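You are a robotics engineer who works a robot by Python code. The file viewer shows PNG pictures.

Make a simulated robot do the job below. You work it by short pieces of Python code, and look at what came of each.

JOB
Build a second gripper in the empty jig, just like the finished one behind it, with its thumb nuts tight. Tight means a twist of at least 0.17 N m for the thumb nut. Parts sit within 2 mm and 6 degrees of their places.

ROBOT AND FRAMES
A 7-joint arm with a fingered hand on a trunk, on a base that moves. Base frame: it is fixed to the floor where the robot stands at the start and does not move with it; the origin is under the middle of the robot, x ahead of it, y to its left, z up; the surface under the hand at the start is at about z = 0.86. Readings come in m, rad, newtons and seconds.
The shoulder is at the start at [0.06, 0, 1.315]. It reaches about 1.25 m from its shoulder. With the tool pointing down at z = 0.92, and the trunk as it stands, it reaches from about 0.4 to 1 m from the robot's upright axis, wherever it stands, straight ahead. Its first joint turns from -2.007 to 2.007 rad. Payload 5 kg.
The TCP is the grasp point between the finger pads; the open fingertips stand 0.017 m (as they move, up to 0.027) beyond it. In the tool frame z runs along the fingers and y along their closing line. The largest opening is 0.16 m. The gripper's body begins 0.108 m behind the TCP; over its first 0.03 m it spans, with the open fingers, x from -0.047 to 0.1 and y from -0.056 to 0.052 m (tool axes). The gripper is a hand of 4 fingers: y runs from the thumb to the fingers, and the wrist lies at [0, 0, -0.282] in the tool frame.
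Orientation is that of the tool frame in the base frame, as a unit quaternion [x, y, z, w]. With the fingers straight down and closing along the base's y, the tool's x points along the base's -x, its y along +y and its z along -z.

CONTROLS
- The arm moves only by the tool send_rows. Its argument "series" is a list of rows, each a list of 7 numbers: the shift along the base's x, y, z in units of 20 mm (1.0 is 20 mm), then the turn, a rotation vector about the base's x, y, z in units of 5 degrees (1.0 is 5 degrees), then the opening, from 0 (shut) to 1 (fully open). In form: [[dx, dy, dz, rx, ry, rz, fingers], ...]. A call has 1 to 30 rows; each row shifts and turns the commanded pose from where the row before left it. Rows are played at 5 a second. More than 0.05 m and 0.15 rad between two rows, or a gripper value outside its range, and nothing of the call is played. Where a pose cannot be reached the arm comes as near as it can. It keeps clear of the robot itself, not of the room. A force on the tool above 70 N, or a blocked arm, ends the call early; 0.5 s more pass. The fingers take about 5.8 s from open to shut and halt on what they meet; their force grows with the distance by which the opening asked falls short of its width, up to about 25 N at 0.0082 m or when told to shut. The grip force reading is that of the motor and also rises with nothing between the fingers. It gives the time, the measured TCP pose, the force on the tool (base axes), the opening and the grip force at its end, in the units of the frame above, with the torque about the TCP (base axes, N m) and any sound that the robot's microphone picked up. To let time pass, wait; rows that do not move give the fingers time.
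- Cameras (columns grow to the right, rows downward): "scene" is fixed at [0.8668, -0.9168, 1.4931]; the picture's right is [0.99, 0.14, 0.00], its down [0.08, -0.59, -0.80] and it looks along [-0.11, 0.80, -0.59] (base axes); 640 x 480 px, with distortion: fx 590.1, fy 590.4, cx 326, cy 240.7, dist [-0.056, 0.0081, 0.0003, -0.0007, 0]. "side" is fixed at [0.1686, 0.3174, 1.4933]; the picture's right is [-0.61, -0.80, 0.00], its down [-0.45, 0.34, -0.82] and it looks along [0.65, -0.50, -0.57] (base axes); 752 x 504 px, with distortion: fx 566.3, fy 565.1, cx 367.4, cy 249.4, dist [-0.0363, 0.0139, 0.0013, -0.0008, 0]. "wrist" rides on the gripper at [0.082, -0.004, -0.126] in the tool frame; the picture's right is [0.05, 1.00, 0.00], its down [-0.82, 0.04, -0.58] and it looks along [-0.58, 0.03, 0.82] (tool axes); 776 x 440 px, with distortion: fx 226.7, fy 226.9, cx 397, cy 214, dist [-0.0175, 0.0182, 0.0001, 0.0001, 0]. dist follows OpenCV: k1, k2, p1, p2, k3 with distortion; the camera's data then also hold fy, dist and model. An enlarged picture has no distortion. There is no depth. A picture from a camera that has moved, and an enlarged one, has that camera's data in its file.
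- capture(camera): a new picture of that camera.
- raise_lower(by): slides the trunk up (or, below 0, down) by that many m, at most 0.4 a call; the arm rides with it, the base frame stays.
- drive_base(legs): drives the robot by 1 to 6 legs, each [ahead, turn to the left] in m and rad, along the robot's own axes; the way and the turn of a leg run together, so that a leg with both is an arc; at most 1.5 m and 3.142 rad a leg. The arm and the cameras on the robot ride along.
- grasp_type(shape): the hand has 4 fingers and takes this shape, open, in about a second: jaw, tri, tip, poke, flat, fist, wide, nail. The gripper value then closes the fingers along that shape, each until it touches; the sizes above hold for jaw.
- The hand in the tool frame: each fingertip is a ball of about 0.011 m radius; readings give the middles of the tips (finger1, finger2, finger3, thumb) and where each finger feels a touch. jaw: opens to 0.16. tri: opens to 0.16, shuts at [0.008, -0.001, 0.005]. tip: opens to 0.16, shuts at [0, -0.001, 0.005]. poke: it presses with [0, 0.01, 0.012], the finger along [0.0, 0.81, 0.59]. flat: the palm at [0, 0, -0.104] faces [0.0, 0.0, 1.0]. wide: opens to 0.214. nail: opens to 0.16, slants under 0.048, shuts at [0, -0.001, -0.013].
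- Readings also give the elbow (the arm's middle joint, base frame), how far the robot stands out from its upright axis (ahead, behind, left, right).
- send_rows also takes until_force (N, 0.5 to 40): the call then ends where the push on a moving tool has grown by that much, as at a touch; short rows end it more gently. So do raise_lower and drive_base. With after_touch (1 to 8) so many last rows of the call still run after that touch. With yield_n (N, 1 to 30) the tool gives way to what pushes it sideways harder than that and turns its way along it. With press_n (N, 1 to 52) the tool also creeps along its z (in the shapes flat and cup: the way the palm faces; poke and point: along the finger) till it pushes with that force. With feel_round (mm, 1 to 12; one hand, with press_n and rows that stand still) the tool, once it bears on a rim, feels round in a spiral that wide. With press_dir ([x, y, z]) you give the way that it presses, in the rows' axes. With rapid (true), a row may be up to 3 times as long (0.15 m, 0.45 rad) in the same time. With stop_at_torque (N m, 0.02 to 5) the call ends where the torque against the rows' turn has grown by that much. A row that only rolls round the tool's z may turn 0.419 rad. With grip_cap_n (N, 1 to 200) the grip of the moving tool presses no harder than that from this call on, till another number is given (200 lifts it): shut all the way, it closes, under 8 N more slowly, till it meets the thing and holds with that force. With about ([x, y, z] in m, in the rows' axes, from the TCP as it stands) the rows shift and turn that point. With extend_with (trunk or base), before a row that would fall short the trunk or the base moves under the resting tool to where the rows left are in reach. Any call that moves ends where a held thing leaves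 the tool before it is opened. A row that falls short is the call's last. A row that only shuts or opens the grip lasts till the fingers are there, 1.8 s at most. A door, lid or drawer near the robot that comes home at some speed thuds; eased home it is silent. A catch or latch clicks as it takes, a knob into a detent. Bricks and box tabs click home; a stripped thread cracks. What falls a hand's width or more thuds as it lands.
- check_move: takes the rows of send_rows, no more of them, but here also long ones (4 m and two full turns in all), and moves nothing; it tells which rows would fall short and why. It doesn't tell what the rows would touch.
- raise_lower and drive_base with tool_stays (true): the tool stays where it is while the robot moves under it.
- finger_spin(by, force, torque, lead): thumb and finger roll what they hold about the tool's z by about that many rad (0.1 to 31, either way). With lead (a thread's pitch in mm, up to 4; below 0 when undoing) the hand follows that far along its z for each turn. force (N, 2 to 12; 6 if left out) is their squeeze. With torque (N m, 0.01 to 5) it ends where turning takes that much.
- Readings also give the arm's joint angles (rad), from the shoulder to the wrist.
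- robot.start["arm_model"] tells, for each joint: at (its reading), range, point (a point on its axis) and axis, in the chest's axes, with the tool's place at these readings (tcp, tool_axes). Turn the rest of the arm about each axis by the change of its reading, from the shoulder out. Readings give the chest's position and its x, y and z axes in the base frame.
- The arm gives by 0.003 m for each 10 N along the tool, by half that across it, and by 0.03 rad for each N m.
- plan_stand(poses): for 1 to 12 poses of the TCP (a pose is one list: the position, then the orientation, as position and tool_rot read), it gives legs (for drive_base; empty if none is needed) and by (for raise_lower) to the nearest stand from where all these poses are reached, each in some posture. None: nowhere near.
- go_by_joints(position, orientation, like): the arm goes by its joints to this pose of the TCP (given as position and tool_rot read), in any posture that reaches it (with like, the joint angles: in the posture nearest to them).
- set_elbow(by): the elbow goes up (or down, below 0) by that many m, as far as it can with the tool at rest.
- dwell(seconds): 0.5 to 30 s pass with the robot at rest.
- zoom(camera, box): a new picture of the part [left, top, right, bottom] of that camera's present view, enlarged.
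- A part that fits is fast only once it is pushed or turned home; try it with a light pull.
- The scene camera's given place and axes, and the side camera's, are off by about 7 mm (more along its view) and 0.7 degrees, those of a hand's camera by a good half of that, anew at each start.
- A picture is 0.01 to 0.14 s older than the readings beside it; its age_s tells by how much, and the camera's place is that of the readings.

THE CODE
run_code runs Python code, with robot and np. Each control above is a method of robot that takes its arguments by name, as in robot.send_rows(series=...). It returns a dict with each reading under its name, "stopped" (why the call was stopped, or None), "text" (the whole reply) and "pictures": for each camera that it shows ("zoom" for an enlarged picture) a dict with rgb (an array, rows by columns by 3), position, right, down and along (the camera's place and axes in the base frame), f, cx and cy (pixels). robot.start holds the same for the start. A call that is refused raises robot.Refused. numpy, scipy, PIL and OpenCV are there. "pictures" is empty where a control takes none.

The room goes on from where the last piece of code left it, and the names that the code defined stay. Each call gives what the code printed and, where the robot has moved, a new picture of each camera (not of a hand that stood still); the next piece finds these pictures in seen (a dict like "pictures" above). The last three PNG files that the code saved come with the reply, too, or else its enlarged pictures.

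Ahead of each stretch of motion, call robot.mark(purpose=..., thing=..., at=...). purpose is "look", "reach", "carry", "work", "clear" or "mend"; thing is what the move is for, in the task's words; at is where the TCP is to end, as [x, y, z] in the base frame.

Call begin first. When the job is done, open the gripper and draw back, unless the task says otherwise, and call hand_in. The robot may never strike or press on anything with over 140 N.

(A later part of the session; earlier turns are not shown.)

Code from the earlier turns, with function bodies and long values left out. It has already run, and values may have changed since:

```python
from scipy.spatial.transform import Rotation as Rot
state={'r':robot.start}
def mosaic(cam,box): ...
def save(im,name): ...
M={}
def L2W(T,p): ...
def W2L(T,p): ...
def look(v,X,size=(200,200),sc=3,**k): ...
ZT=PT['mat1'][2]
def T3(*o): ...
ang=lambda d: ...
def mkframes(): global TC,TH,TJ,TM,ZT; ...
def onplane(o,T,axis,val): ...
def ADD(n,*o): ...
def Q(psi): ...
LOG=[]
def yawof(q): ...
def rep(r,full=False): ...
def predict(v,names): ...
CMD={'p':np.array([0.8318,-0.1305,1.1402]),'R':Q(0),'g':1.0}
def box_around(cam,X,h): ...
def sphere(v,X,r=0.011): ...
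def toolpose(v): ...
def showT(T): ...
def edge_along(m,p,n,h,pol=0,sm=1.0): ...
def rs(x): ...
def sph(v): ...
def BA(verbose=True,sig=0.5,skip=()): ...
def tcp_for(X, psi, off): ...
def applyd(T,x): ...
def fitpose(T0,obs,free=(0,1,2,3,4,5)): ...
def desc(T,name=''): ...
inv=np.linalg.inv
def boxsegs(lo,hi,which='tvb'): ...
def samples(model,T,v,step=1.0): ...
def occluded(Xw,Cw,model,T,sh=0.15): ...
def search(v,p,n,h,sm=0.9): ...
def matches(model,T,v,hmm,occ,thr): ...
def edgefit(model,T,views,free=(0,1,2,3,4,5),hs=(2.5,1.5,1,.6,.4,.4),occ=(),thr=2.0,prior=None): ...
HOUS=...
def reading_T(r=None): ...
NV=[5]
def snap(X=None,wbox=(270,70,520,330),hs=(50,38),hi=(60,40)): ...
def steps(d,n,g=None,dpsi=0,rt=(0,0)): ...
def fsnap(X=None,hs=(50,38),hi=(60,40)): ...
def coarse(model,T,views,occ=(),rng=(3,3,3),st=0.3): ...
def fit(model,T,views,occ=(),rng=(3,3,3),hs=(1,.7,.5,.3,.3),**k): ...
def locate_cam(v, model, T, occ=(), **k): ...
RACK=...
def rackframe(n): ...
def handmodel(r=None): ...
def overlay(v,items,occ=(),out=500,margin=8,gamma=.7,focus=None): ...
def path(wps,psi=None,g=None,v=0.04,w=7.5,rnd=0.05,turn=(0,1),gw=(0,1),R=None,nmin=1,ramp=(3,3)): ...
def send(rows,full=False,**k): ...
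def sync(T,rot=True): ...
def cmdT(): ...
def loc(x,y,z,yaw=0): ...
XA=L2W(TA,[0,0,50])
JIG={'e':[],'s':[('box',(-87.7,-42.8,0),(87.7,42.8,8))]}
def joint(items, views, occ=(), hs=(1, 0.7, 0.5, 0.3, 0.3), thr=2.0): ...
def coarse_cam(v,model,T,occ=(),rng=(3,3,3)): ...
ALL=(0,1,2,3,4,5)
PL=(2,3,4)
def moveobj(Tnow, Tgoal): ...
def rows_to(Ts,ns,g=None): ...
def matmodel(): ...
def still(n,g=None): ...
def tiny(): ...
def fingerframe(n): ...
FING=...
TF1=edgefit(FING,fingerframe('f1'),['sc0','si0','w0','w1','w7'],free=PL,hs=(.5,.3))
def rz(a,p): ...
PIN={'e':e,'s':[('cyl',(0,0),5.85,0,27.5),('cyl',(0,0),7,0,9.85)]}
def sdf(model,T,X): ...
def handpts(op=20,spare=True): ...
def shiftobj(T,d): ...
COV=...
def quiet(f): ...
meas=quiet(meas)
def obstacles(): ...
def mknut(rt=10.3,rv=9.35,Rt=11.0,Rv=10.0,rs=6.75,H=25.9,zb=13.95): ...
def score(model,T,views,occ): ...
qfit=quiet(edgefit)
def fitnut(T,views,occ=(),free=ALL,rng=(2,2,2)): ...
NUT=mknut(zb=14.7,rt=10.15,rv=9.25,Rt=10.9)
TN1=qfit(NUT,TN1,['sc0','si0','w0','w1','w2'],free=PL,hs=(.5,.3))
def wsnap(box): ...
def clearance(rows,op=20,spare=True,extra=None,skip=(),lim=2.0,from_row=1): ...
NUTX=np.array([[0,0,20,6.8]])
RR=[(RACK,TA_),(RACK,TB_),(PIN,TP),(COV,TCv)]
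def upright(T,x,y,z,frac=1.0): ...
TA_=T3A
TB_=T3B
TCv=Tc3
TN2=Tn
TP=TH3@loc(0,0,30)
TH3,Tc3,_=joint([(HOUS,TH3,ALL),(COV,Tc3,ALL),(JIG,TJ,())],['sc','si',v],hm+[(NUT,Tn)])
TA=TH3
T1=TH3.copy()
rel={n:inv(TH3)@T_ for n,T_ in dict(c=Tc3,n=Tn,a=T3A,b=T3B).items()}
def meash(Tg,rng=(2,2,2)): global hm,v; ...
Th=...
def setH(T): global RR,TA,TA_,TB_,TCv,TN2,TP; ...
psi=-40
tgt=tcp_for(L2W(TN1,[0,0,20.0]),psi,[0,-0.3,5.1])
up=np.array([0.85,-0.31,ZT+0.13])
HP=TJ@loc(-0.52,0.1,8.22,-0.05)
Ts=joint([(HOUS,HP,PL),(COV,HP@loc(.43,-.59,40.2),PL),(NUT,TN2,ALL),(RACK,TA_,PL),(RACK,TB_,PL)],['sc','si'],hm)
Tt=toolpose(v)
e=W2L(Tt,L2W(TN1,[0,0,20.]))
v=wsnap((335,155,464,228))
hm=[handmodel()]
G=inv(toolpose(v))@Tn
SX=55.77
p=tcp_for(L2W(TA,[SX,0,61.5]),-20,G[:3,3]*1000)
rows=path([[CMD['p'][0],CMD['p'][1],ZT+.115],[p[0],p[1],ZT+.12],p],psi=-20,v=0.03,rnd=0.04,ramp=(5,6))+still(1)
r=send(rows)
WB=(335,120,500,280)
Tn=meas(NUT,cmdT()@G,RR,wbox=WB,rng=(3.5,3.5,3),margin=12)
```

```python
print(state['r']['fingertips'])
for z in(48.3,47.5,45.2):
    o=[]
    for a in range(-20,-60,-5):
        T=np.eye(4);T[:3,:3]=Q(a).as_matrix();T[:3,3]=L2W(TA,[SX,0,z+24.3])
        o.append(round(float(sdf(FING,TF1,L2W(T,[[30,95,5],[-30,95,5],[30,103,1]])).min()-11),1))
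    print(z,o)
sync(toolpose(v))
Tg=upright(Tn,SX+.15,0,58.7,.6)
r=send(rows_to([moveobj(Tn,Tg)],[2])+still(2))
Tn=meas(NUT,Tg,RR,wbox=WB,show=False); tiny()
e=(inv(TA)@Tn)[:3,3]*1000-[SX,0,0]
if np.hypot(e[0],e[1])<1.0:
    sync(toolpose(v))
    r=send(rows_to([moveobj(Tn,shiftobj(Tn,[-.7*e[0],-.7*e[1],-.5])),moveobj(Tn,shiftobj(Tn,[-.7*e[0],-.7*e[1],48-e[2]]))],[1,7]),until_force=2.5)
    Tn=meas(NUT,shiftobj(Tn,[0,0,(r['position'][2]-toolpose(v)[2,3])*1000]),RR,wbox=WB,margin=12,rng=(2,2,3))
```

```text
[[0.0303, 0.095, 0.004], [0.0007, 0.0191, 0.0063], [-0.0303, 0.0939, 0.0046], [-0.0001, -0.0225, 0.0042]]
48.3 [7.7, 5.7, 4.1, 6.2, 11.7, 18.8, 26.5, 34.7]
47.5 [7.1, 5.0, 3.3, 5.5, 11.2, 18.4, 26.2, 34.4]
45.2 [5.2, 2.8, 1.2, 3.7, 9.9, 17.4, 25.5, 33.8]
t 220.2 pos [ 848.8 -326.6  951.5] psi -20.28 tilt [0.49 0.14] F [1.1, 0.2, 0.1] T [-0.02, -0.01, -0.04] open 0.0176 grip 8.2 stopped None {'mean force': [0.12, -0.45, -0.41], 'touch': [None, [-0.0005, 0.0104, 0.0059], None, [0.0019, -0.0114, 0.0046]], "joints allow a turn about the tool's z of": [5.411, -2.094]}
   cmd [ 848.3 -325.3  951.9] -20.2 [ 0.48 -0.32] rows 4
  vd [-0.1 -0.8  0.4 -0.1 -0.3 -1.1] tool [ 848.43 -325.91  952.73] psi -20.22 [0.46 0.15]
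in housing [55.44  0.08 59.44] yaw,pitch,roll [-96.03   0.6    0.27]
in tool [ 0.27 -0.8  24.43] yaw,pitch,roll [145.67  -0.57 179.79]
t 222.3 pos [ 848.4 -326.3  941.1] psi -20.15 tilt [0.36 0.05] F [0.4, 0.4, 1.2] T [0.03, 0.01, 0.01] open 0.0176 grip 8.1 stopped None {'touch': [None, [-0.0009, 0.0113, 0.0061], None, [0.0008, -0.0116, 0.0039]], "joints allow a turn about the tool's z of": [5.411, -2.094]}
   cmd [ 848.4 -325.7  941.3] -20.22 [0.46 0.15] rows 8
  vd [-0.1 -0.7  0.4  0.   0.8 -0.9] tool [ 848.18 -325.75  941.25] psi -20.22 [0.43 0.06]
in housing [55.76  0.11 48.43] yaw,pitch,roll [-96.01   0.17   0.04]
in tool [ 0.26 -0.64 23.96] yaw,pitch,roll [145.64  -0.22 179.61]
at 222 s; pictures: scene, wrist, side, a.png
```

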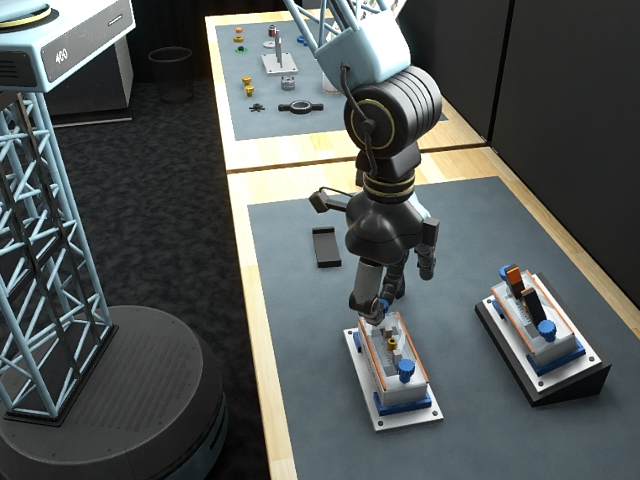

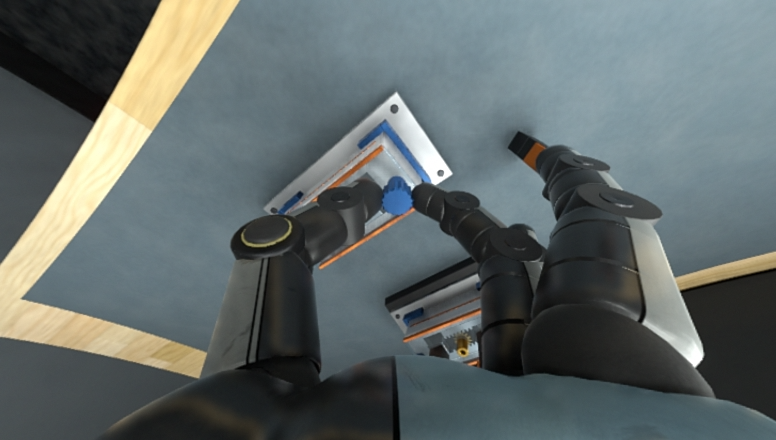

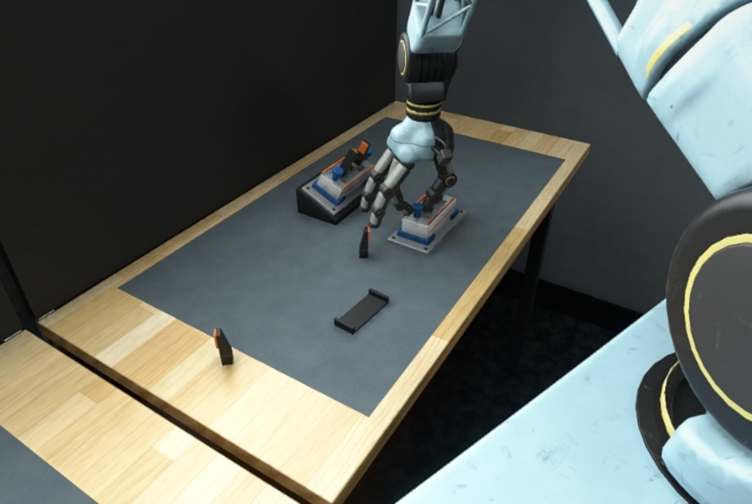

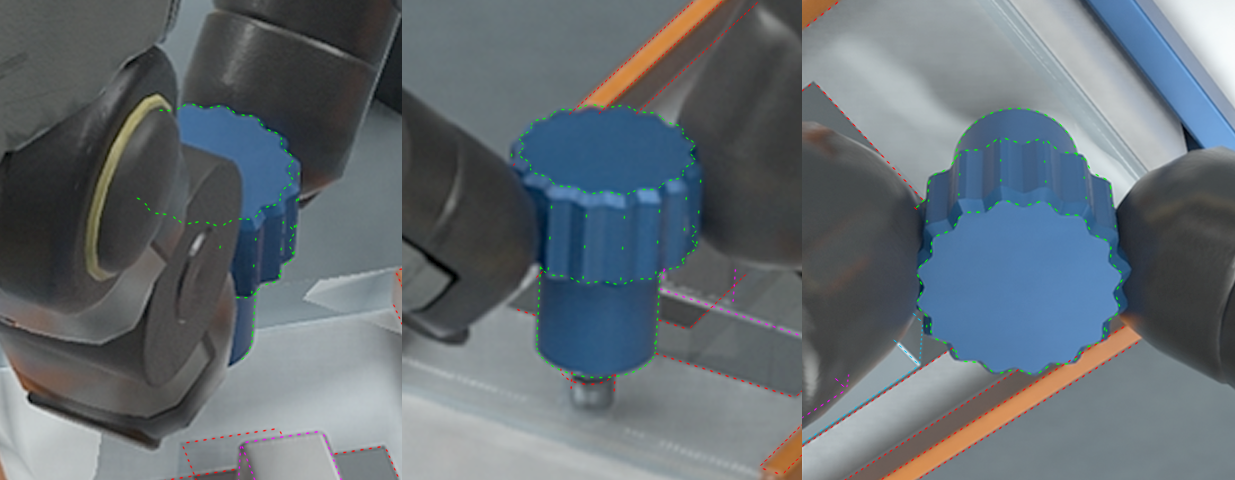

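```python
sync(toolpose(v))
def turnrows(psi,p,g,w=8.4):
    T=np.eye(4);T[:3,:3]=Q(psi).as_matrix();T[:3,3]=p
    a=np.degrees((Q(psi)*CMD['R'].inv()).magnitude())
    return rows_to([T],[int(np.ceil(a/w))],g)
rows=turnrows(-122,tcp_for(L2W(TA,[SX,0,48.0]),-122,[.2,-.6,24]),0)
clearance(rows,18,skip=['n1','f1'],lim=-1)
robot.mark(purpose='work',thing='second thumb nut',at=L2W(TA,[SX,0,70.5]).tolist())
r=send(rows+still(1),stop_at_torque=0.12)
WB=(290,120,480,290)
Tn=meas(NUT,upright(cmdT()@inv(toolpose(v))@Tn,SX,0,47.8),RR,wbox=WB,margin=12,rng=(2,2,2),refit_h=True)
```

```text
{'housing': (8.5, 12, 'thumb'), 'rackA': (4.7, 12, 'finger'), 'rackB': (18.5, 12, 'finger'), 'pin': (23.7, 12, 'finger'), 'n2': (15.8, 12, 'spare'), 'cover': (8.9, 9, 'thumb')} rows 13
t 225.3 pos [ 848.7 -327.2  942.1] psi -121.85 tilt [-0.17  0.3 ] F [0.0, 1.8, 0.9] T [0.06, 0.01, 0.01] open 0.0175 grip 7.6 stopped None {'touch': [None, [0.0003, 0.0092, 0.0059], None, [0.0011, -0.0122, 0.0042]], "joints allow a turn about the tool's z of": [3.665, -3.84]}
   cmd [ 848.2 -326.5  940.9] -122.0 [-0.  0.] rows 14
  vd [ 1.2  2.5 -4.9  0.   0.7 -0.6] tool [ 848.56 -326.76  941.44] psi -121.68 [-0.07  0.2 ]
housing moved [ 0.   -0.06  0.  ] yaw,pitch,roll [-0.09  0.    0.  ]
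in housing [55.8   0.01 48.44] yaw,pitch,roll [163.46   0.31   0.04]
in tool [ 0.43 -0.91 24.15] yaw,pitch,roll [ 144.8    -0.37 -179.76]
at 225 s; pictures: scene, wrist, side, a.png
```

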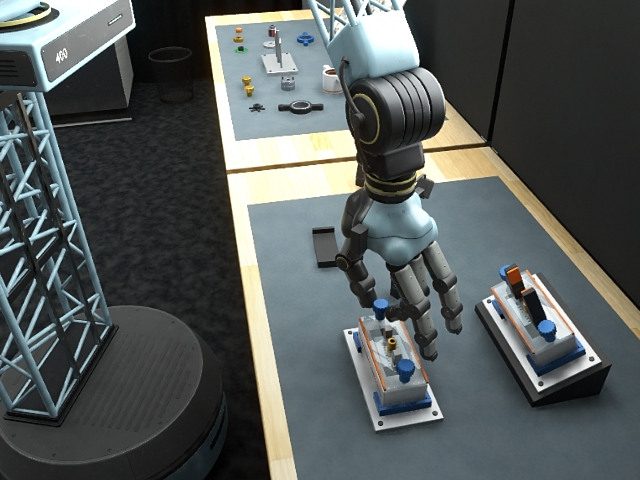

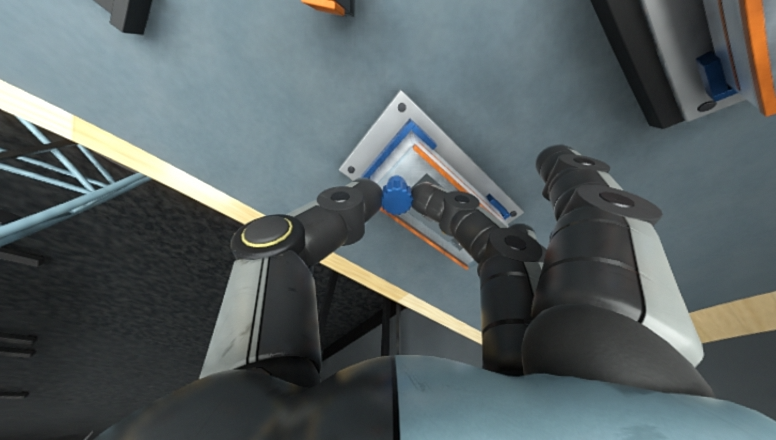

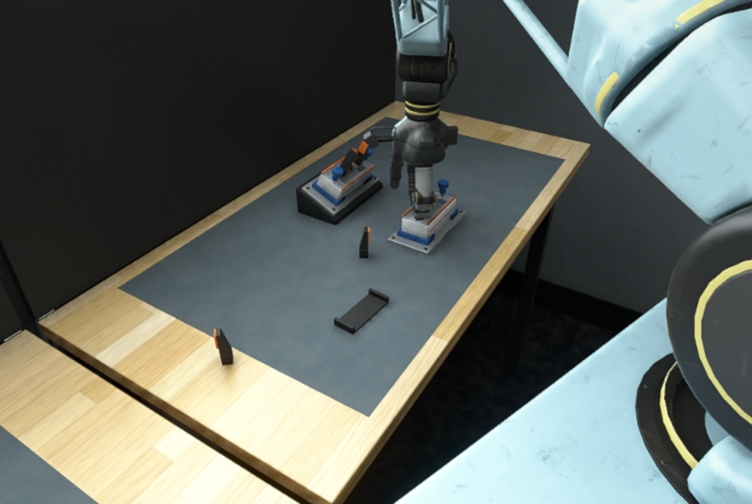

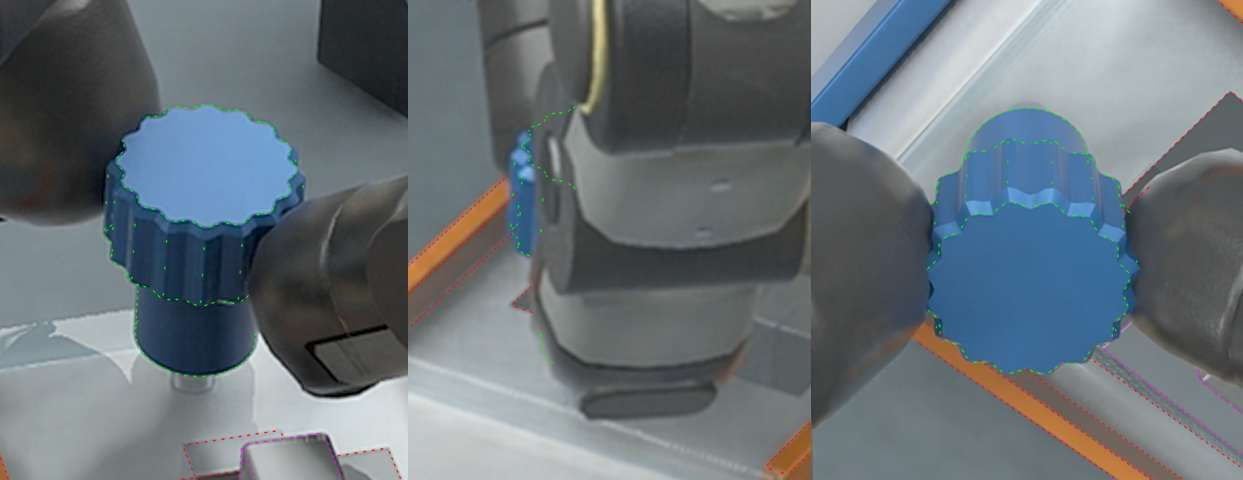

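```python
qsend=lambda *a,**k: silent(send)(*a,**k)
def silent(f):
    def g(*a,**k):
        import io,contextlib
        with contextlib.redirect_stdout(io.StringIO()): return f(*a,**k)
    return g
def rollrows(dpsi,g,d0=(0,0,0),d1=(0,0,0),w=23):
    s=np.sign(dpsi); mid=abs(dpsi)-16; n=int(np.ceil(mid/w)); z=-CMD['R'].apply([0,0,1])
    return [list(np.array(d0)/.02)+list(z*s*8/5)+[g]]+[[0,0,0]+list(z*s*mid/n/5)+[g] for _ in range(n)]+[list(np.array(d1)/.02)+list(z*s*8/5)+[g]]
def nutstate(zg):
    global v,hm,TA
    M['sc']=mosaic('scene',box_around('scene',L2W(TA,[0,0,55]),(50,66))); M['si']=mosaic('side',box_around('side',XA,(60,40))); v=wsnap((335,155,464,228)); hm=[handmodel()]
    Tc_=silent(edgefit)(COV,TCv,['sc','si'],occ=hm+[(NUT,TA@loc(55.77,0,47)),(NUT,TA@loc(-55.77,0,47))],hs=(1.5,1,.5,.3))
    Th=Tc_@inv(rel['c'])
    best=None
    for a in np.arange(0,22.5,3.75):
        U=coarse(NUT,Th@loc(SX,0,zg,a),['sc','si'],hm,(0,0,1.5),.15); s=score(NUT,U,['sc','si'],hm)
        if best is None or s>best[0]: best=(s,U)
    U=silent(edgefit)(NUT,best[1],['sc','si'],occ=hm,free=(2,5),hs=(.5,.3,.3))
    coarse_cam(v,NUT,U,hm); silent(joint)([(NUT,U,())],[v],hm)
    return U,Th
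def stroke(zn,a0,a1,press=.0005,hold=25.5,tq=0.10):
    go=0.027/.16
    p0=tcp_for(L2W(TA,[SX,0,zn]),(a0+a1)/2,[0.2,-.7,hold])-BIAS
    r=qsend([[0,0,0,0,0,0,go]]+rollrows(a0-yawof(CMD['R'].as_quat())[0],go,d0=p0-CMD['p'])+[[0,0,0,0,0,0,0]],grip_cap_n=8)
    if r['stopped'] or r['finger_force']<6 or not 0.015<r['opening']<0.021: rep(r); return r,False
    r=qsend(rollrows(a1-a0,0,d0=[0,0,-press]),stop_at_torque=tq)
    return r,not r['stopped']
def strokes(n,zn,a0,a1,zstop=0,**k):
    global BIAS,Tn,Th
    for i in range(n):
        r,ok=stroke(zn,a0,a1,**k)
        Tn,Th=nutstate(zn-.3); zn=(inv(Th)@Tn)[2,3]*1000; e=(inv(toolpose(v))@Tn)[:3,3]*1000
        H=inv(TJ)@Th; eu=Rot.from_matrix(H[:3,:3]).as_euler('ZYX',degrees=True)
        print('t',r['time'],'nut z %.2f'%zn,'in tool',e.round(1),'F',r['wrist_force'],'Tz',r['wrist_torque'][2],'housing',(H[:3,3]*1000).round(2),eu.round(2),r['stopped'],r.get('heard'))
        if r['stopped']: BIAS=toolpose(v)[:3,3]-CMD['p']
        else: BIAS=BIAS*.6+.4*(toolpose(v)[:3,3]-CMD['p'])
        if not ok or np.abs(eu[1:]).max()>1.5 or H[2,3]>.0092 or np.linalg.norm(r['wrist_force'])>7 or zn<zstop: break
    return zn
BIAS=np.zeros(3)
for z in(47,45.2):
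    for a in(-22,-124):
        P,L=handpts(27); T=np.eye(4);T[:3,:3]=Q(a).as_matrix();T[:3,3]=L2W(TA,[SX,0,z+25.5]); print(z,a,(sdf(RACK,TA_,L2W(T,P[:,:3]))-P[:,3]).min().round(1))
zn=strokes(4,48.44,-22,-124,zstop=46.5); tiny()
```

```text
47 -22 5.6
47 -124 3.3
45.2 -22 4.9
45.2 -124 2.5
t 230.9 nut z 48.09 in tool [ 1.2 -0.6 24.9] F [-3.3, 1.1, 0.2] Tz 0.01 housing [-0.11 -0.2   8.29] [-0.57  0.01 -0.28] None None
t 236.5 nut z 47.84 in tool [ 0.5 -0.4 25.3] F [-1.6, 0.9, 0.7] Tz 0.0 housing [-0.28 -0.17  8.27] [-0.54 -0.01 -0.26] None None
t 242.1 nut z 47.64 in tool [ 1.1 -0.8 25.4] F [-2.2, -0.4, 0.3] Tz 0.02 housing [-0.23 -0.14  8.54] [-0.5   0.01  0.33] None None
t 247.6 nut z 47.40 in tool [ 0.2 -0.1 25.4] F [0.5, -0.1, -0.5] Tz 0.04 housing [-0.26 -0.13  8.28] [-0.49 -0.01 -0.27] None None
at 248 s; pictures: scene, wrist, side
```

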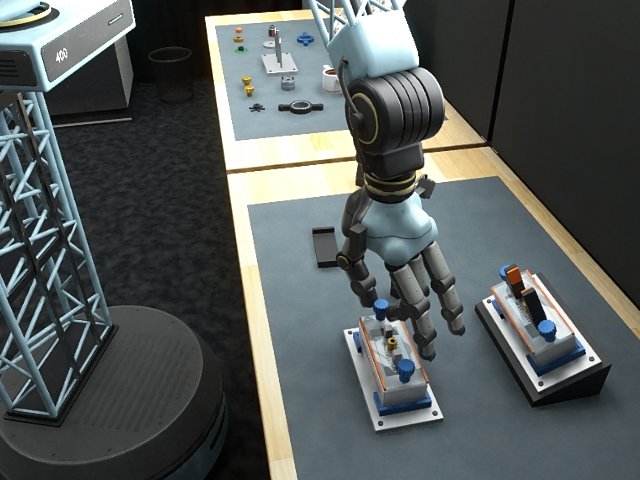

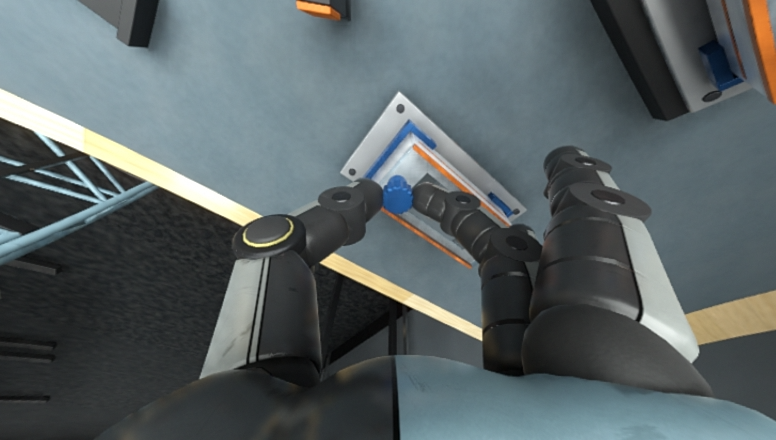

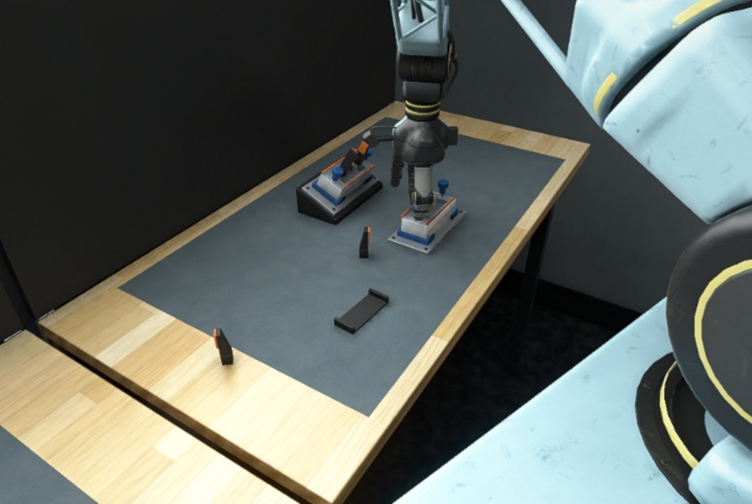

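```python
print([l['fingertips'][0] for l in LOG[-4:]])
def planar(T):
    H=inv(TJ)@T; return TJ@loc(H[0,3]*1000,H[1,3]*1000+.2,8.22,ang(H[:,0]))
setH(planar(Th))
zn=strokes(6,zn,-22,-124,zstop=46.3)
if zn<46.3:
    setH(planar(Th)); zn=strokes(5,zn,-34,-124,zstop=45.5)
save(np.hstack([overlay(u,[(NUT,Tn)],hm,out=330,margin=12) for u in ['sc',v]]),'a')
```

```text
[[0.0296, 0.1135, -0.0064], [0.0293, 0.0956, 0.0045], [0.03, 0.113, -0.0053], [0.0298, 0.0998, 0.0028]]
t 253.8 nut z 47.03 in tool [ 0.7 -0.9 25.5] F [-1.8, 0.4, -0.1] Tz 0.02 housing [-0.02 -0.01  8.68] [-0.54 -0.05  0.24] None None
t 259.5 nut z 46.91 in tool [ 1.  -0.7 25.9] F [-3.0, -2.0, 1.0] Tz 0.02 housing [ 0.4  -0.12  8.71] [-0.48  0.03  0.66] None None
t 265.0 nut z 47.89 in tool [ 0.8 -2.1 27.2] F [-2.2, -2.1, -0.2] Tz 0.02 housing [ 2.87 -4.76  5.56] [-1.23  1.39 -3.76] None None
at 265 s; pictures: scene, wrist, side, a.png
```

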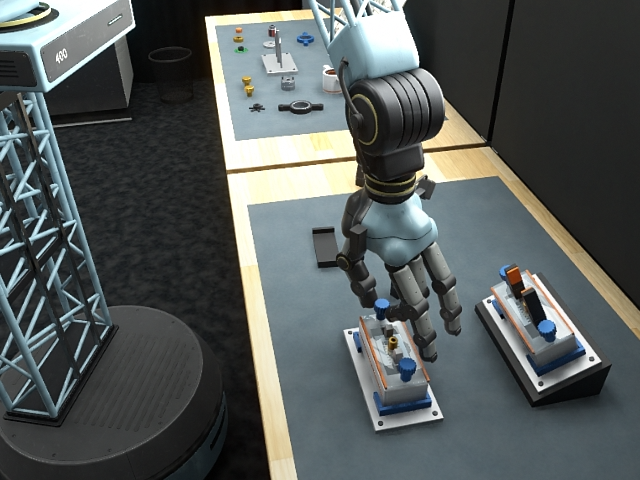

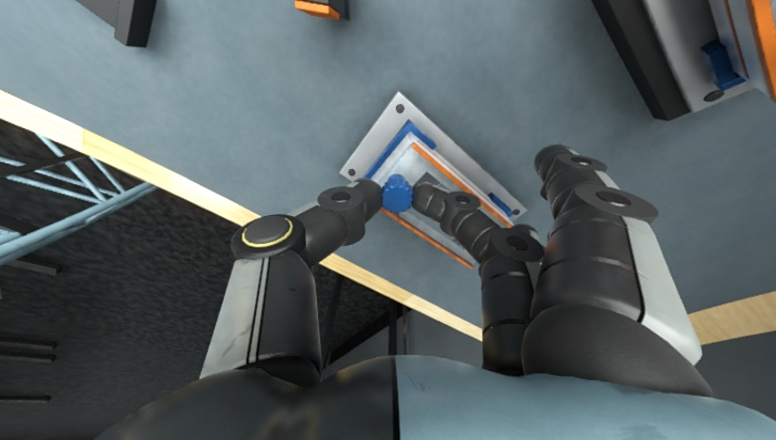

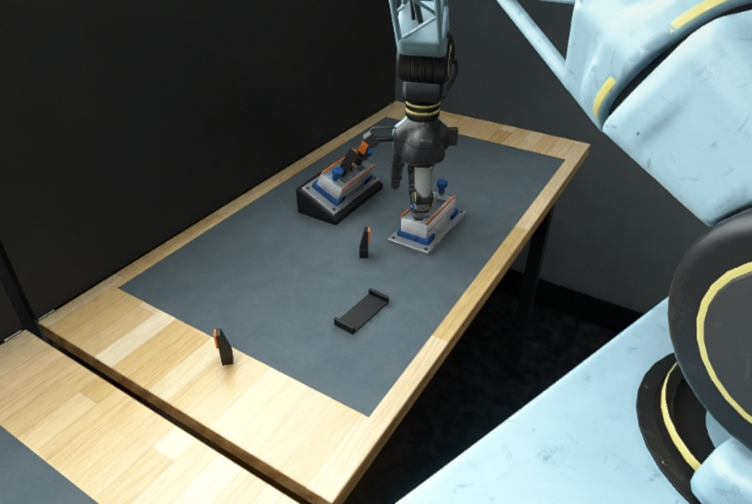

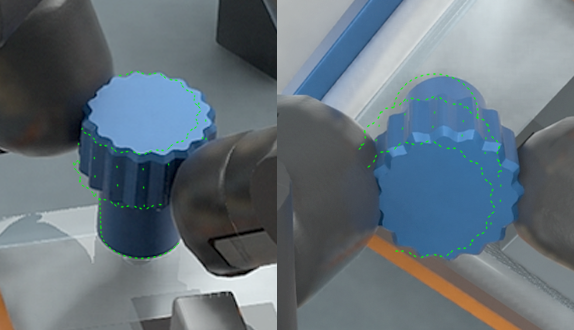

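```python
def xf(model,T):
    # model moved by T (in the same local frame); only for small planar offsets of circles and segments
    e=[]
    for a in model['e']:
        if a[0]=='seg': e.append(('seg',tuple(L2W(T,a[1])*1000),tuple(L2W(T,a[2])*1000)))
        elif a[0]=='circ': e.append(('circ',tuple(L2W(T,a[1])*1000),a[2]))
    return {'e':e,'s':model['s']}
def fithous(oc):
    best=None
    for roll in(-3,-1.5,0,1.5,3):
        T=TJ@loc(0,0,8.22); T[:3,:3]=T[:3,:3]@Rot.from_euler('x',roll,degrees=True).as_matrix(); T[2,3]+=abs(np.radians(roll))*.029
        U=coarse(COV,T@rel['c'],['sc','si'],oc,(1.8,1.8,.6)); U=silent(edgefit)(COV,U,['sc','si'],occ=oc,hs=(1,.7,.5,.3)); s=score(COV,U,['sc','si'],oc)
        if best is None or s>best[0]: best=(s,U)
    return best[1]
def nutstate(zg):
    global v,hm,Tc_
    M['sc']=mosaic('scene',box_around('scene',L2W(TA,[0,0,55]),(50,66))); M['si']=mosaic('side',box_around('side',XA,(60,40))); v=wsnap((335,155,464,228)); hm=[handmodel()]
    Tc_=fithous(hm+[(NUT,TA@loc(55.77,0,47)),(NUT,TA@loc(-55.77,0,47))])
    Th=Tc_@inv(rel['c'])
    best=None
    for a in np.arange(0,22.5,3.75):
        U=coarse(NUT,Th@loc(SX,0,zg,a),['sc','si'],hm,(.9,.9,.9),.3); s=score(NUT,U,['sc','si'],hm)
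        if best is None or s>best[0]: best=(s,U)
    U=silent(edgefit)(NUT,best[1],['sc','si'],occ=hm,free=(2,3,4,5),hs=(.5,.3,.3))
    coarse_cam(v,NUT,U,hm); silent(joint)([(NUT,U,()),(COV,Tc_,())],[v],hm)
    U,_=silent(joint)([(NUT,U,(2,3,4,5)),(COV,Tc_,())],['sc','si',v],hm,hs=(.5,.3))
    return U,Th
Tn,Th=nutstate(46.7); desc(inv(TJ)@Th,'housing'); desc(inv(Th)@Tn,'nut'); desc(inv(toolpose(v))@Tn,'in tool')
print('tool in jig',W2L(TJ,toolpose(v)[:3,3]),'cmd',W2L(TJ,CMD['p']),'bias',BIAS*1000,'head',W2L(TJ,L2W(Tn,[0,0,20])))
for l in LOG[-14:]: print(W2L(TJ,l['position']).round(1),W2L(TJ,l['cmd'][0]).round(1),l['wrist_force'],l['fingertips'][1],l['fingertips'][3])
save(np.hstack([overlay(u,[(NUT,Tn),(COV,Tc_)],hm,out=330,margin=12) for u in ['sc',v]]),'a')
```

```text
housing [ 0.63 -0.5   8.78] yaw,pitch,roll [-0.1  -0.02  0.76]
nut [56.   -0.24 46.43] yaw,pitch,roll [18.93  0.    0.  ]
in tool [ 1.5  -0.82 24.76] yaw,pitch,roll [ -72.97    0.32 -179.3 ]
tool in jig [55.1055 -0.7118 79.9794] cmd [55.9916 -1.5778 79.1726] bias [0.3694 0.3695 0.5831] head [56.614  -1.7132 75.2189]
[54.9 -0.5 81.7] [55.  -0.4 82.2] [0.2, 0.1, 0.1] [-0.0002, 0.019, 0.0068] [0.0006, -0.0212, 0.0044]
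[54.7 -0.2 81.4] [55.  -0.4 81.7] [-3.3, 1.1, 0.2] [0.0003, 0.0182, 0.0064] [0.0, -0.0217, 0.0042]
[56.2 -0.6 81.8] [55.2 -0.6 81.9] [0.1, 0.4, 0.1] [0.0003, 0.0192, 0.0058] [-0.001, -0.0207, 0.0042]
[55.4  0.2 81.2] [55.2 -0.6 81.4] [-1.6, 0.9, 0.7] [0.0003, 0.0192, 0.0058] [0.0001, -0.0227, 0.0039]
[54.8 -1.8 82.3] [55.2 -0.6 81.7] [-0.1, -0.2, 0.1] [0.0003, 0.0192, 0.0058] [0.0, -0.021, 0.0038]
[54.9 -1.4 82.2] [55.2 -0.6 81.2] [-2.2, -0.4, 0.3] [0.0001, 0.018, 0.0063] [-0.0001, -0.0216, 0.0037]
[54.7 -0.6 80.2] [55.5 -0.5 81.3] [-0.4, 0.0, -0.3] [0.0008, 0.0195, 0.0059] [-0.0001, -0.0207, 0.0043]
[54.6 -0.5 80.2] [55.5 -0.5 80.8] [0.5, -0.1, -0.5] [0.0008, 0.0195, 0.0059] [-0.0001, -0.0207, 0.0043]
[54.7 -1.  81.6] [55.7 -1.3 80.9] [-1.1, -0.5, 0.4] [0.0008, 0.0195, 0.0059] [0.0, -0.0218, 0.0033]
[55.2 -0.8 80.8] [55.7 -1.3 80.4] [-1.8, 0.4, -0.1] [0.0008, 0.0195, 0.0059] [0.0, -0.0218, 0.0033]
[55.7 -2.2 80.8] [55.9 -1.4 80.3] [-0.2, -0.1, 0.1] [0.0008, 0.0195, 0.0059] [0.0004, -0.0208, 0.0039]
[54.5 -0.9 81.5] [55.9 -1.4 79.8] [-3.0, -2.0, 1.0] [0.0008, 0.0195, 0.0059] [-0.0001, -0.0223, 0.0039]
[55.  -1.  79.8] [56.  -1.6 79.7] [0.1, -0.7, -0.4] [0.0008, 0.0195, 0.0059] [0.0001, -0.0205, 0.004]
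[54.9  0.7 80.8] [56.  -1.6 79.2] [-2.2, -2.1, -0.2] [0.0008, 0.0195, 0.0059] [0.0001, -0.0205, 0.004]
at 265 s; pictures: a.png
```

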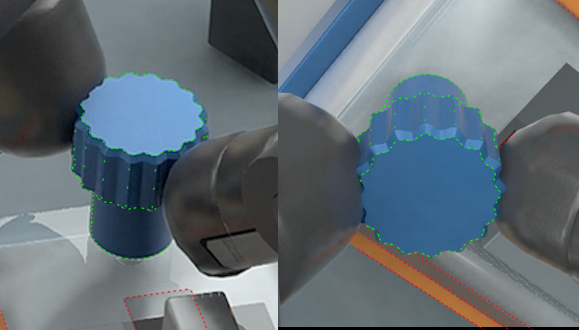

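```python
def stroke(zn,a0,a1,press=.0005,hold=25.5,tq=0.10):
    go=0.027/.16; X=L2W(TA,[SX,0,zn])
    p0=tcp_for(X,a0,[0,-.7,hold])-BIAS; p1=tcp_for(X,a1,[-.1,-.7,hold])-BIAS
    d=p0-CMD['p']
    r=qsend([[0,0,0,0,0,0,go]]+rollrows(a0-yawof(CMD['R'].as_quat())[0],go,d0=d/2,d1=d/2)+[[0,0,0,0,0,0,0]],grip_cap_n=8)
    if r['stopped'] or r['finger_force']<6 or not 0.015<r['opening']<0.021: rep(r); return r,False
    d=p1-p0
    r=qsend(rollrows(a1-a0,0,d0=d/2+[0,0,-press],d1=d/2),stop_at_torque=tq)
    return r,not r['stopped']
setH(TJ@loc(0.2,-0.1,8.22,0)); BIAS=np.array([0,0,.0005])
zn=strokes(5,46.45,-30,-124,zstop=45.3)
save(np.hstack([overlay(u,[(NUT,Tn)],hm,out=330,margin=12) for u in ['sc',v]]),'a')
```

```text
t 270.5 nut z 46.13 in tool [ 0.8 -0.4 25.7] F [-2.0, 0.2, 0.8] Tz 0.01 housing [ 0.45 -0.59  8.28] [-0.18  0.01 -0.29] None None
t 276.6 nut z 46.22 in tool [ 1.  -0.2 25.5] F [-1.3, 0.4, 1.7] Tz -0.02 housing [-0.48 -0.56  8.28] [-0.23  0.04 -0.29] None None
t 282.1 nut z 45.64 in tool [-0.4 -0.2 25. ] F [-0.5, 1.8, 0.1] Tz 0.02 housing [-0.47 -0.02  8.37] [ 0.03 -0.05 -0.03] None None
t 287.6 nut z 45.73 in tool [ 0.4 -0.4 24.3] F [1.0, 0.0, 1.1] Tz -0.01 housing [ 0.1  -0.34  8.28] [-0.34 -0.02 -0.2 ] None None
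t 293.2 nut z 45.61 in tool [ 0.5 -0.4 24.1] F [-0.5, -0.1, 0.0] Tz -0.02 housing [ 0.05 -0.11  8.28] [-0.4  -0.05 -0.24] None None
at 293 s; pictures: scene, wrist, side, a.png
```

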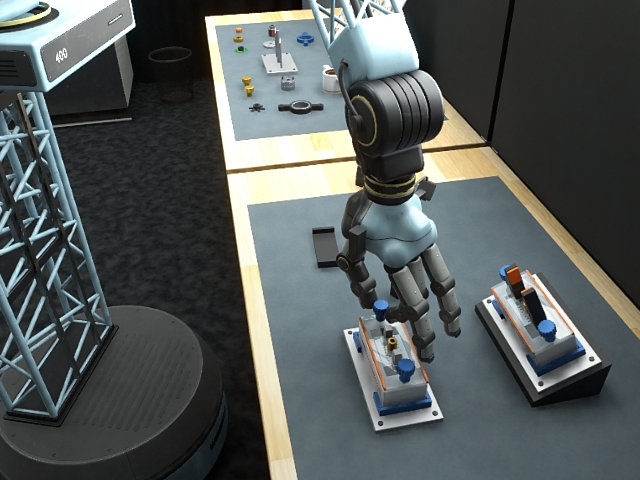

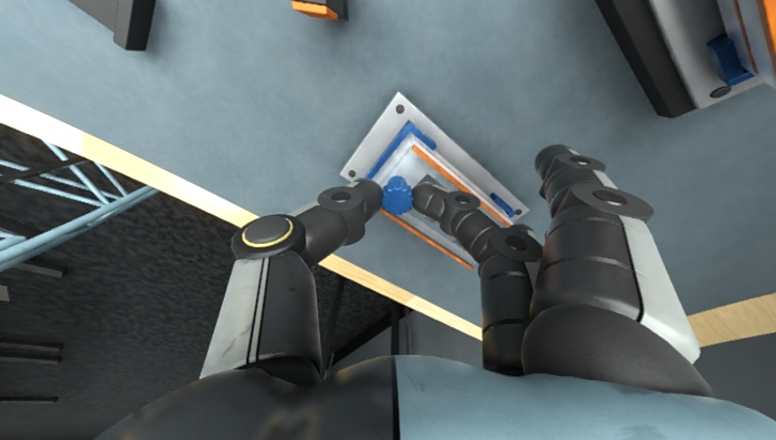

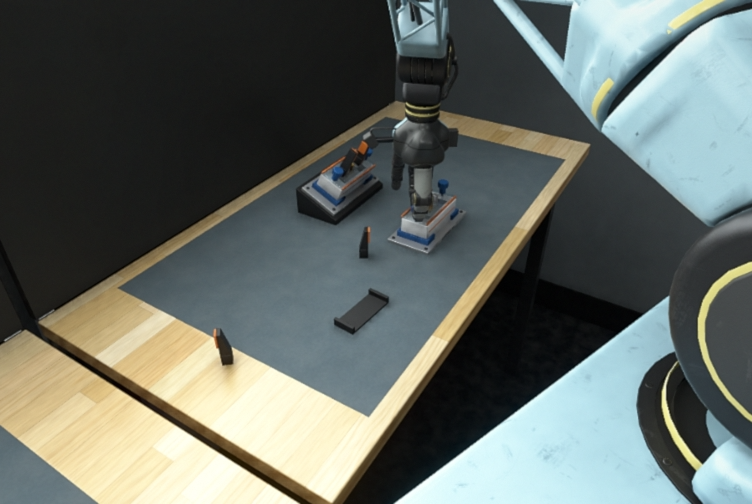

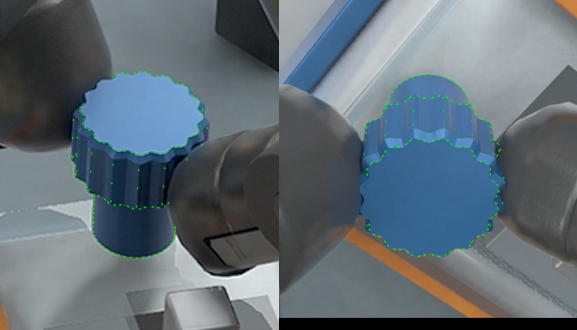

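```python
def slowstroke(zn,a0,a1,grip=12,tq=0.10,w=7,hold=25.7):
    go=0.027/.16; X=L2W(TA,[SX,0,zn])
    p0=tcp_for(X,a0,[0,-.6,hold])-BIAS; p1=tcp_for(X,a1,[-.1,-.6,hold-.3])-BIAS
    d=p0-CMD['p']
    r=qsend([[0,0,0,0,0,0,go]]+rollrows(a0-yawof(CMD['R'].as_quat())[0],go,d0=d/2,d1=d/2)+[[0,0,0,0,0,0,0]],grip_cap_n=grip)
    assert not r['stopped'] and r['finger_force']>grip-2 and 0.013<r['opening']<0.021
    return send(turnrows(a1,p1,0,w),stop_at_torque=tq)
def nreport(zg):
    global Tn,Th
    Tn,Th=nutstate(zg); desc(inv(TJ)@Th,'housing'); desc(inv(Th)@Tn,'nut'); desc(inv(toolpose(v))@Tn,'in tool')
    print('nut yaw mod',round(ang((inv(Th)@Tn)[:,0])%22.5,1),'in tool mod',round(ang((inv(toolpose(v))@Tn)[:,0])%22.5,1))
for i in range(3):
    r=slowstroke(45.4,-36,-124)
    nreport(45.3)
    if r['stopped']: break
save(np.hstack([overlay(u,[(NUT,Tn)],hm,out=330,margin=12) for u in ['sc','si',v]]),'a')
```

```text
t 300.1 pos [ 847.  -327.2  939.6] psi -123.95 tilt [-0.32  0.35] F [-1.6, 1.2, -0.1] T [-0.01, 0.0, 0.04] open 0.016 grip 12.3 stopped None {'touch': [None, [0.0002, 0.0111, 0.0058], None, [-0.0001, -0.0107, 0.0036]], "joints allow a turn about the tool's z of": [3.665, -3.84]}
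   cmd [ 848.8 -325.1  939.5] -124.0 [0. 0.] rows 13
housing [-0.56  0.59  8.32] yaw,pitch,roll [-0.06 -0.07 -0.22]
nut [55.98 -0.27 45.23] yaw,pitch,roll [ 8.88 -0.01  0.  ]
in tool [ 0.47 -0.33 25.46] yaw,pitch,roll [-62.92   0.14 179.35]
nut yaw mod 8.9 in tool mod 4.6
t 307.7 pos [ 848.  -326.8  939.8] psi -123.54 tilt [-0.05  0.1 ] F [1.0, 2.3, -0.7] T [0.0, -0.06, 0.03] open 0.0169 grip 12.3 stopped None {'touch': [None, [-0.0002, 0.0105, 0.0055], None, [-0.0006, -0.0123, 0.0041]], "joints allow a turn about the tool's z of": [3.665, -3.84]}
   cmd [ 848.8 -325.1  939.5] -124.0 [-0. -0.] rows 13
housing [-0.51  0.44  8.26] yaw,pitch,roll [-0.19 -0.01 -0.23]
nut [55.84 -0.15 45.27] yaw,pitch,roll [12.74 -0.01 -0.  ]
in tool [ 0.52 -0.88 25.89] yaw,pitch,roll [-66.42   0.02 179.7 ]
nut yaw mod 12.7 in tool mod 1.1
t 314.7 pos [ 847.2 -329.4  940.6] psi -123.95 tilt [-0.15  0.05] F [-0.4, -1.7, 0.5] T [-0.02, -0.02, 0.04] open 0.0157 grip 10.1 stopped None {'touch': [None, [0.0023, 0.0099, 0.0059], None, [0.0013, -0.0106, 0.0039]], "joints allow a turn about the tool's z of": [3.665, -3.84]}
   cmd [ 848.8 -325.1  939.5] -124.0 [-0.  0.] rows 13
housing [-0.08  0.11  8.56] yaw,pitch,roll [-0.61 -0.    0.59]
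nut [55.82 -0.18 45.24] yaw,pitch,roll [15.37  0.    0.  ]
in tool [ 4.04 -0.92 27.19] yaw,pitch,roll [ -68.94    0.28 -179.44]
nut yaw mod 15.4 in tool mod 21.1
at 315 s; pictures: scene, wrist, side, a.png
```

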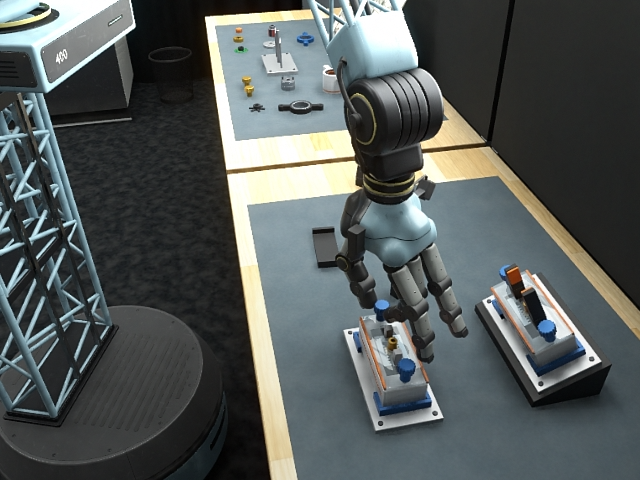

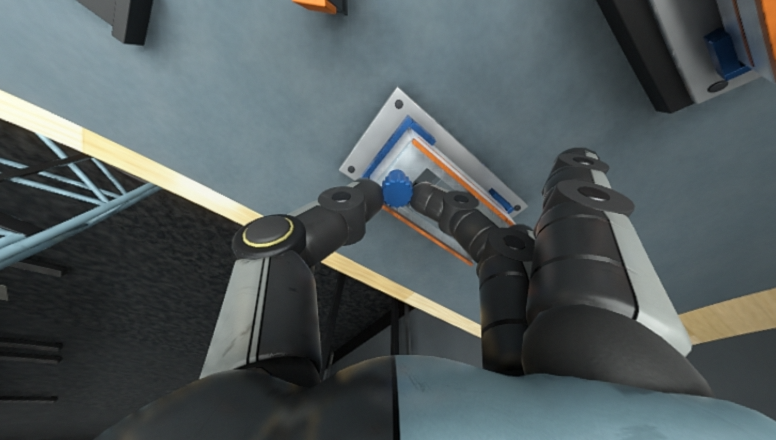

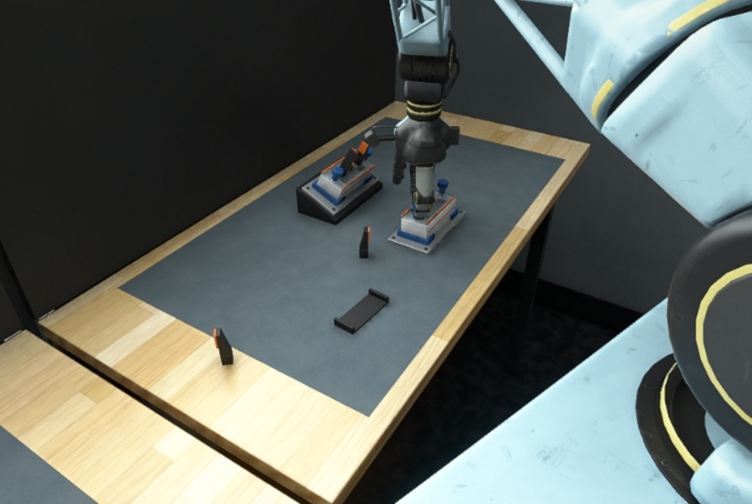

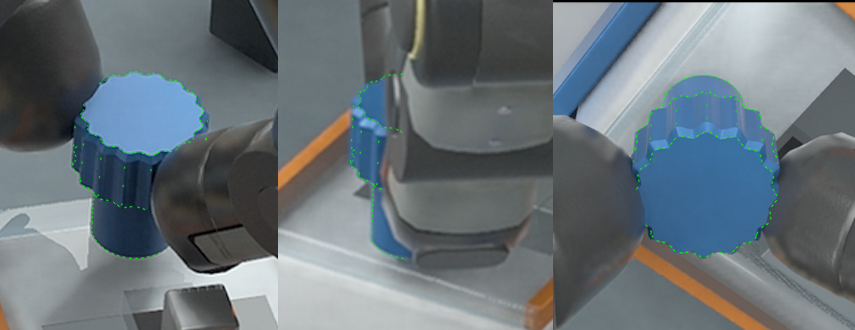

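```python
print(BIAS*1000,'tool in jig',W2L(TJ,toolpose(v)[:3,3]))
for l in LOG[-8:]: print(l['time'],W2L(TJ,l['position']).round(1),W2L(TJ,l['cmd'][0]).round(1),l['wrist_force'],l['wrist_torque'],l['opening'],l['finger_force'],l['fingertips'],l.get('touch'),l['joint angles'])
print(LOG[-1]['text'])
save(look('sc',L2W(TA,[40,0,55]),(400,330),2.2,grid=0,gamma=.7),'a')
```

```text
[-0.2444 -0.2666  0.1444] tool in jig [52.669   1.6125 81.0036]
291.5 [55.5 -0.1 78.3] [56.5 -0.8 78.9] [-0.2, -0.1, -0.4] [0.02, -0.01, 0.03] 0.0173 8.5 [[0.0298, 0.1133, -0.0049], [0.0008, 0.0195, 0.0059], [-0.0301, 0.112, -0.005], [-0.0003, -0.022, 0.0032]] [None, [-0.0005, 0.0107, 0.0059], None, [0.0016, -0.0109, 0.0043]] [0.396, 0.965, -0.087, 1.543, 0.12, 0.639, -1.592]
293.2 [54.2 -0.5 78.7] [55.5 -0.8 78.4] [-0.5, -0.1, 0.0] [-0.01, -0.02, -0.02] 0.0174 7.7 [[0.0303, 0.0953, 0.0052], [0.0008, 0.0195, 0.0059], [-0.0303, 0.0942, 0.0041], [-0.0003, -0.022, 0.0032]] [None, [-0.0007, 0.0111, 0.0056], None, [0.0014, -0.0115, 0.0041]] [0.141, 1.03, -0.475, 1.538, 0.623, 0.73, -0.3]
297.1 [55.5 -0.4 80.4] [56.5 -0.9 79.2] [0.1, 0.4, -0.9] [0.01, -0.01, -0.02] 0.0166 12.2 [[0.0304, 0.1116, -0.0051], [0.0008, 0.0195, 0.0059], [-0.0301, 0.1117, -0.005], [-0.0001, -0.0213, 0.0039]] [None, [0.0003, 0.0112, 0.0061], None, [0.0004, -0.0108, 0.003]] [0.37, 0.962, -0.122, 1.546, 0.159, 0.637, -1.508]
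300.1 [54.4  1.6 79. ] [55.7 -0.9 78.9] [-1.6, 1.2, -0.1] [-0.01, 0.0, 0.04] 0.016 12.3 [[0.029, 0.0951, 0.0043], [0.0008, 0.0195, 0.0059], [-0.0299, 0.0937, 0.0035], [-0.0001, -0.0213, 0.0039]] [None, [0.0002, 0.0111, 0.0058], None, [-0.0001, -0.0107, 0.0036]] [0.138, 1.028, -0.48, 1.539, 0.618, 0.733, -0.293]
304.0 [56.9  0.1 79. ] [56.5 -0.9 79.2] [-0.7, -0.5, 0.3] [0.05, -0.04, 0.01] 0.0174 12.0 [[0.0296, 0.1134, -0.006], [0.0005, 0.0185, 0.0062], [-0.0307, 0.113, -0.0048], [-0.0003, -0.0216, 0.0033]] [None, [0.0002, 0.0113, 0.0059], None, [-0.0007, -0.0114, 0.0044]] [0.375, 0.962, -0.12, 1.55, 0.169, 0.632, -1.52]
307.7 [54.4  0.5 79.2] [55.7 -0.9 78.9] [1.0, 2.3, -0.7] [0.0, -0.06, 0.03] 0.0169 12.3 [[0.03, 0.0944, 0.0051], [0.0005, 0.0185, 0.0062], [-0.0307, 0.0943, 0.0049], [-0.0003, -0.0216, 0.0033]] [None, [-0.0002, 0.0105, 0.0055], None, [-0.0006, -0.0123, 0.0041]] [0.141, 1.026, -0.476, 1.541, 0.627, 0.73, -0.309]
311.6 [54.9 -0.2 80.1] [56.5 -0.9 79.2] [1.4, 1.5, 0.5] [0.03, -0.03, -0.03] 0.0156 12.1 [[0.0301, 0.1121, -0.0038], [-0.0006, 0.0186, 0.007], [-0.0298, 0.1122, -0.0055], [0.0002, -0.0214, 0.0037]] [None, [0.0003, 0.0105, 0.0076], None, [-0.0006, -0.0117, 0.004]] [0.372, 0.962, -0.124, 1.548, 0.168, 0.637, -1.522]
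314.7 [52.3  2.1 80. ] [55.7 -0.9 78.9] [-0.4, -1.7, 0.5] [-0.02, -0.02, 0.04] 0.0157 10.1 [[0.03, 0.1039, 0.0011], [0.0, 0.0179, 0.0061], [-0.0294, 0.0943, 0.0039], [0.0002, -0.0214, 0.0037]] [None, [0.0023, 0.0099, 0.0059], None, [0.0013, -0.0106, 0.0039]] [0.143, 1.023, -0.476, 1.543, 0.623, 0.731, -0.302]
time: 314.7
position: [0.8472, -0.3294, 0.9406]
tool_rot: [0.883, 0.47, -0.001, 0.001]
wrist_force: [-0.4, -1.7, 0.5]
wrist_torque: [-0.02, -0.02, 0.04]
opening: 0.0157
finger_force: 10.1
shape: tip
fingertips: [[0.03, 0.1039, 0.0011], [0.0, 0.0179, 0.0061], [-0.0294, 0.0943, 0.0039], [0.0002, -0.0214, 0.0037]]
touch: [-, [0.0023, 0.0099, 0.0059], -, [0.0013, -0.0106, 0.0039]]
joint angles: [0.143, 1.023, -0.476, 1.543, 0.623, 0.731, -0.302]
elbow: [0.6167, -0.0816, 1.5448]
joints allow a turn about the tool's z of: [3.665, -3.84]
trunk travel left (down, up): [-0.671, 0.319]
robot x, y, heading: [0.1192, -0.0007, 0.007]
stands out: [0.849, 0.31, 0.35, 0.424]
chest position: [0.1207, -0.0006, 1.3148]
chest axes: [[1.0, 0.0015, -0.0002], [-0.0015, 1.0, 0.0002], [0.0002, -0.0002, 1.0]]
at 315 s; pictures: a.png
```

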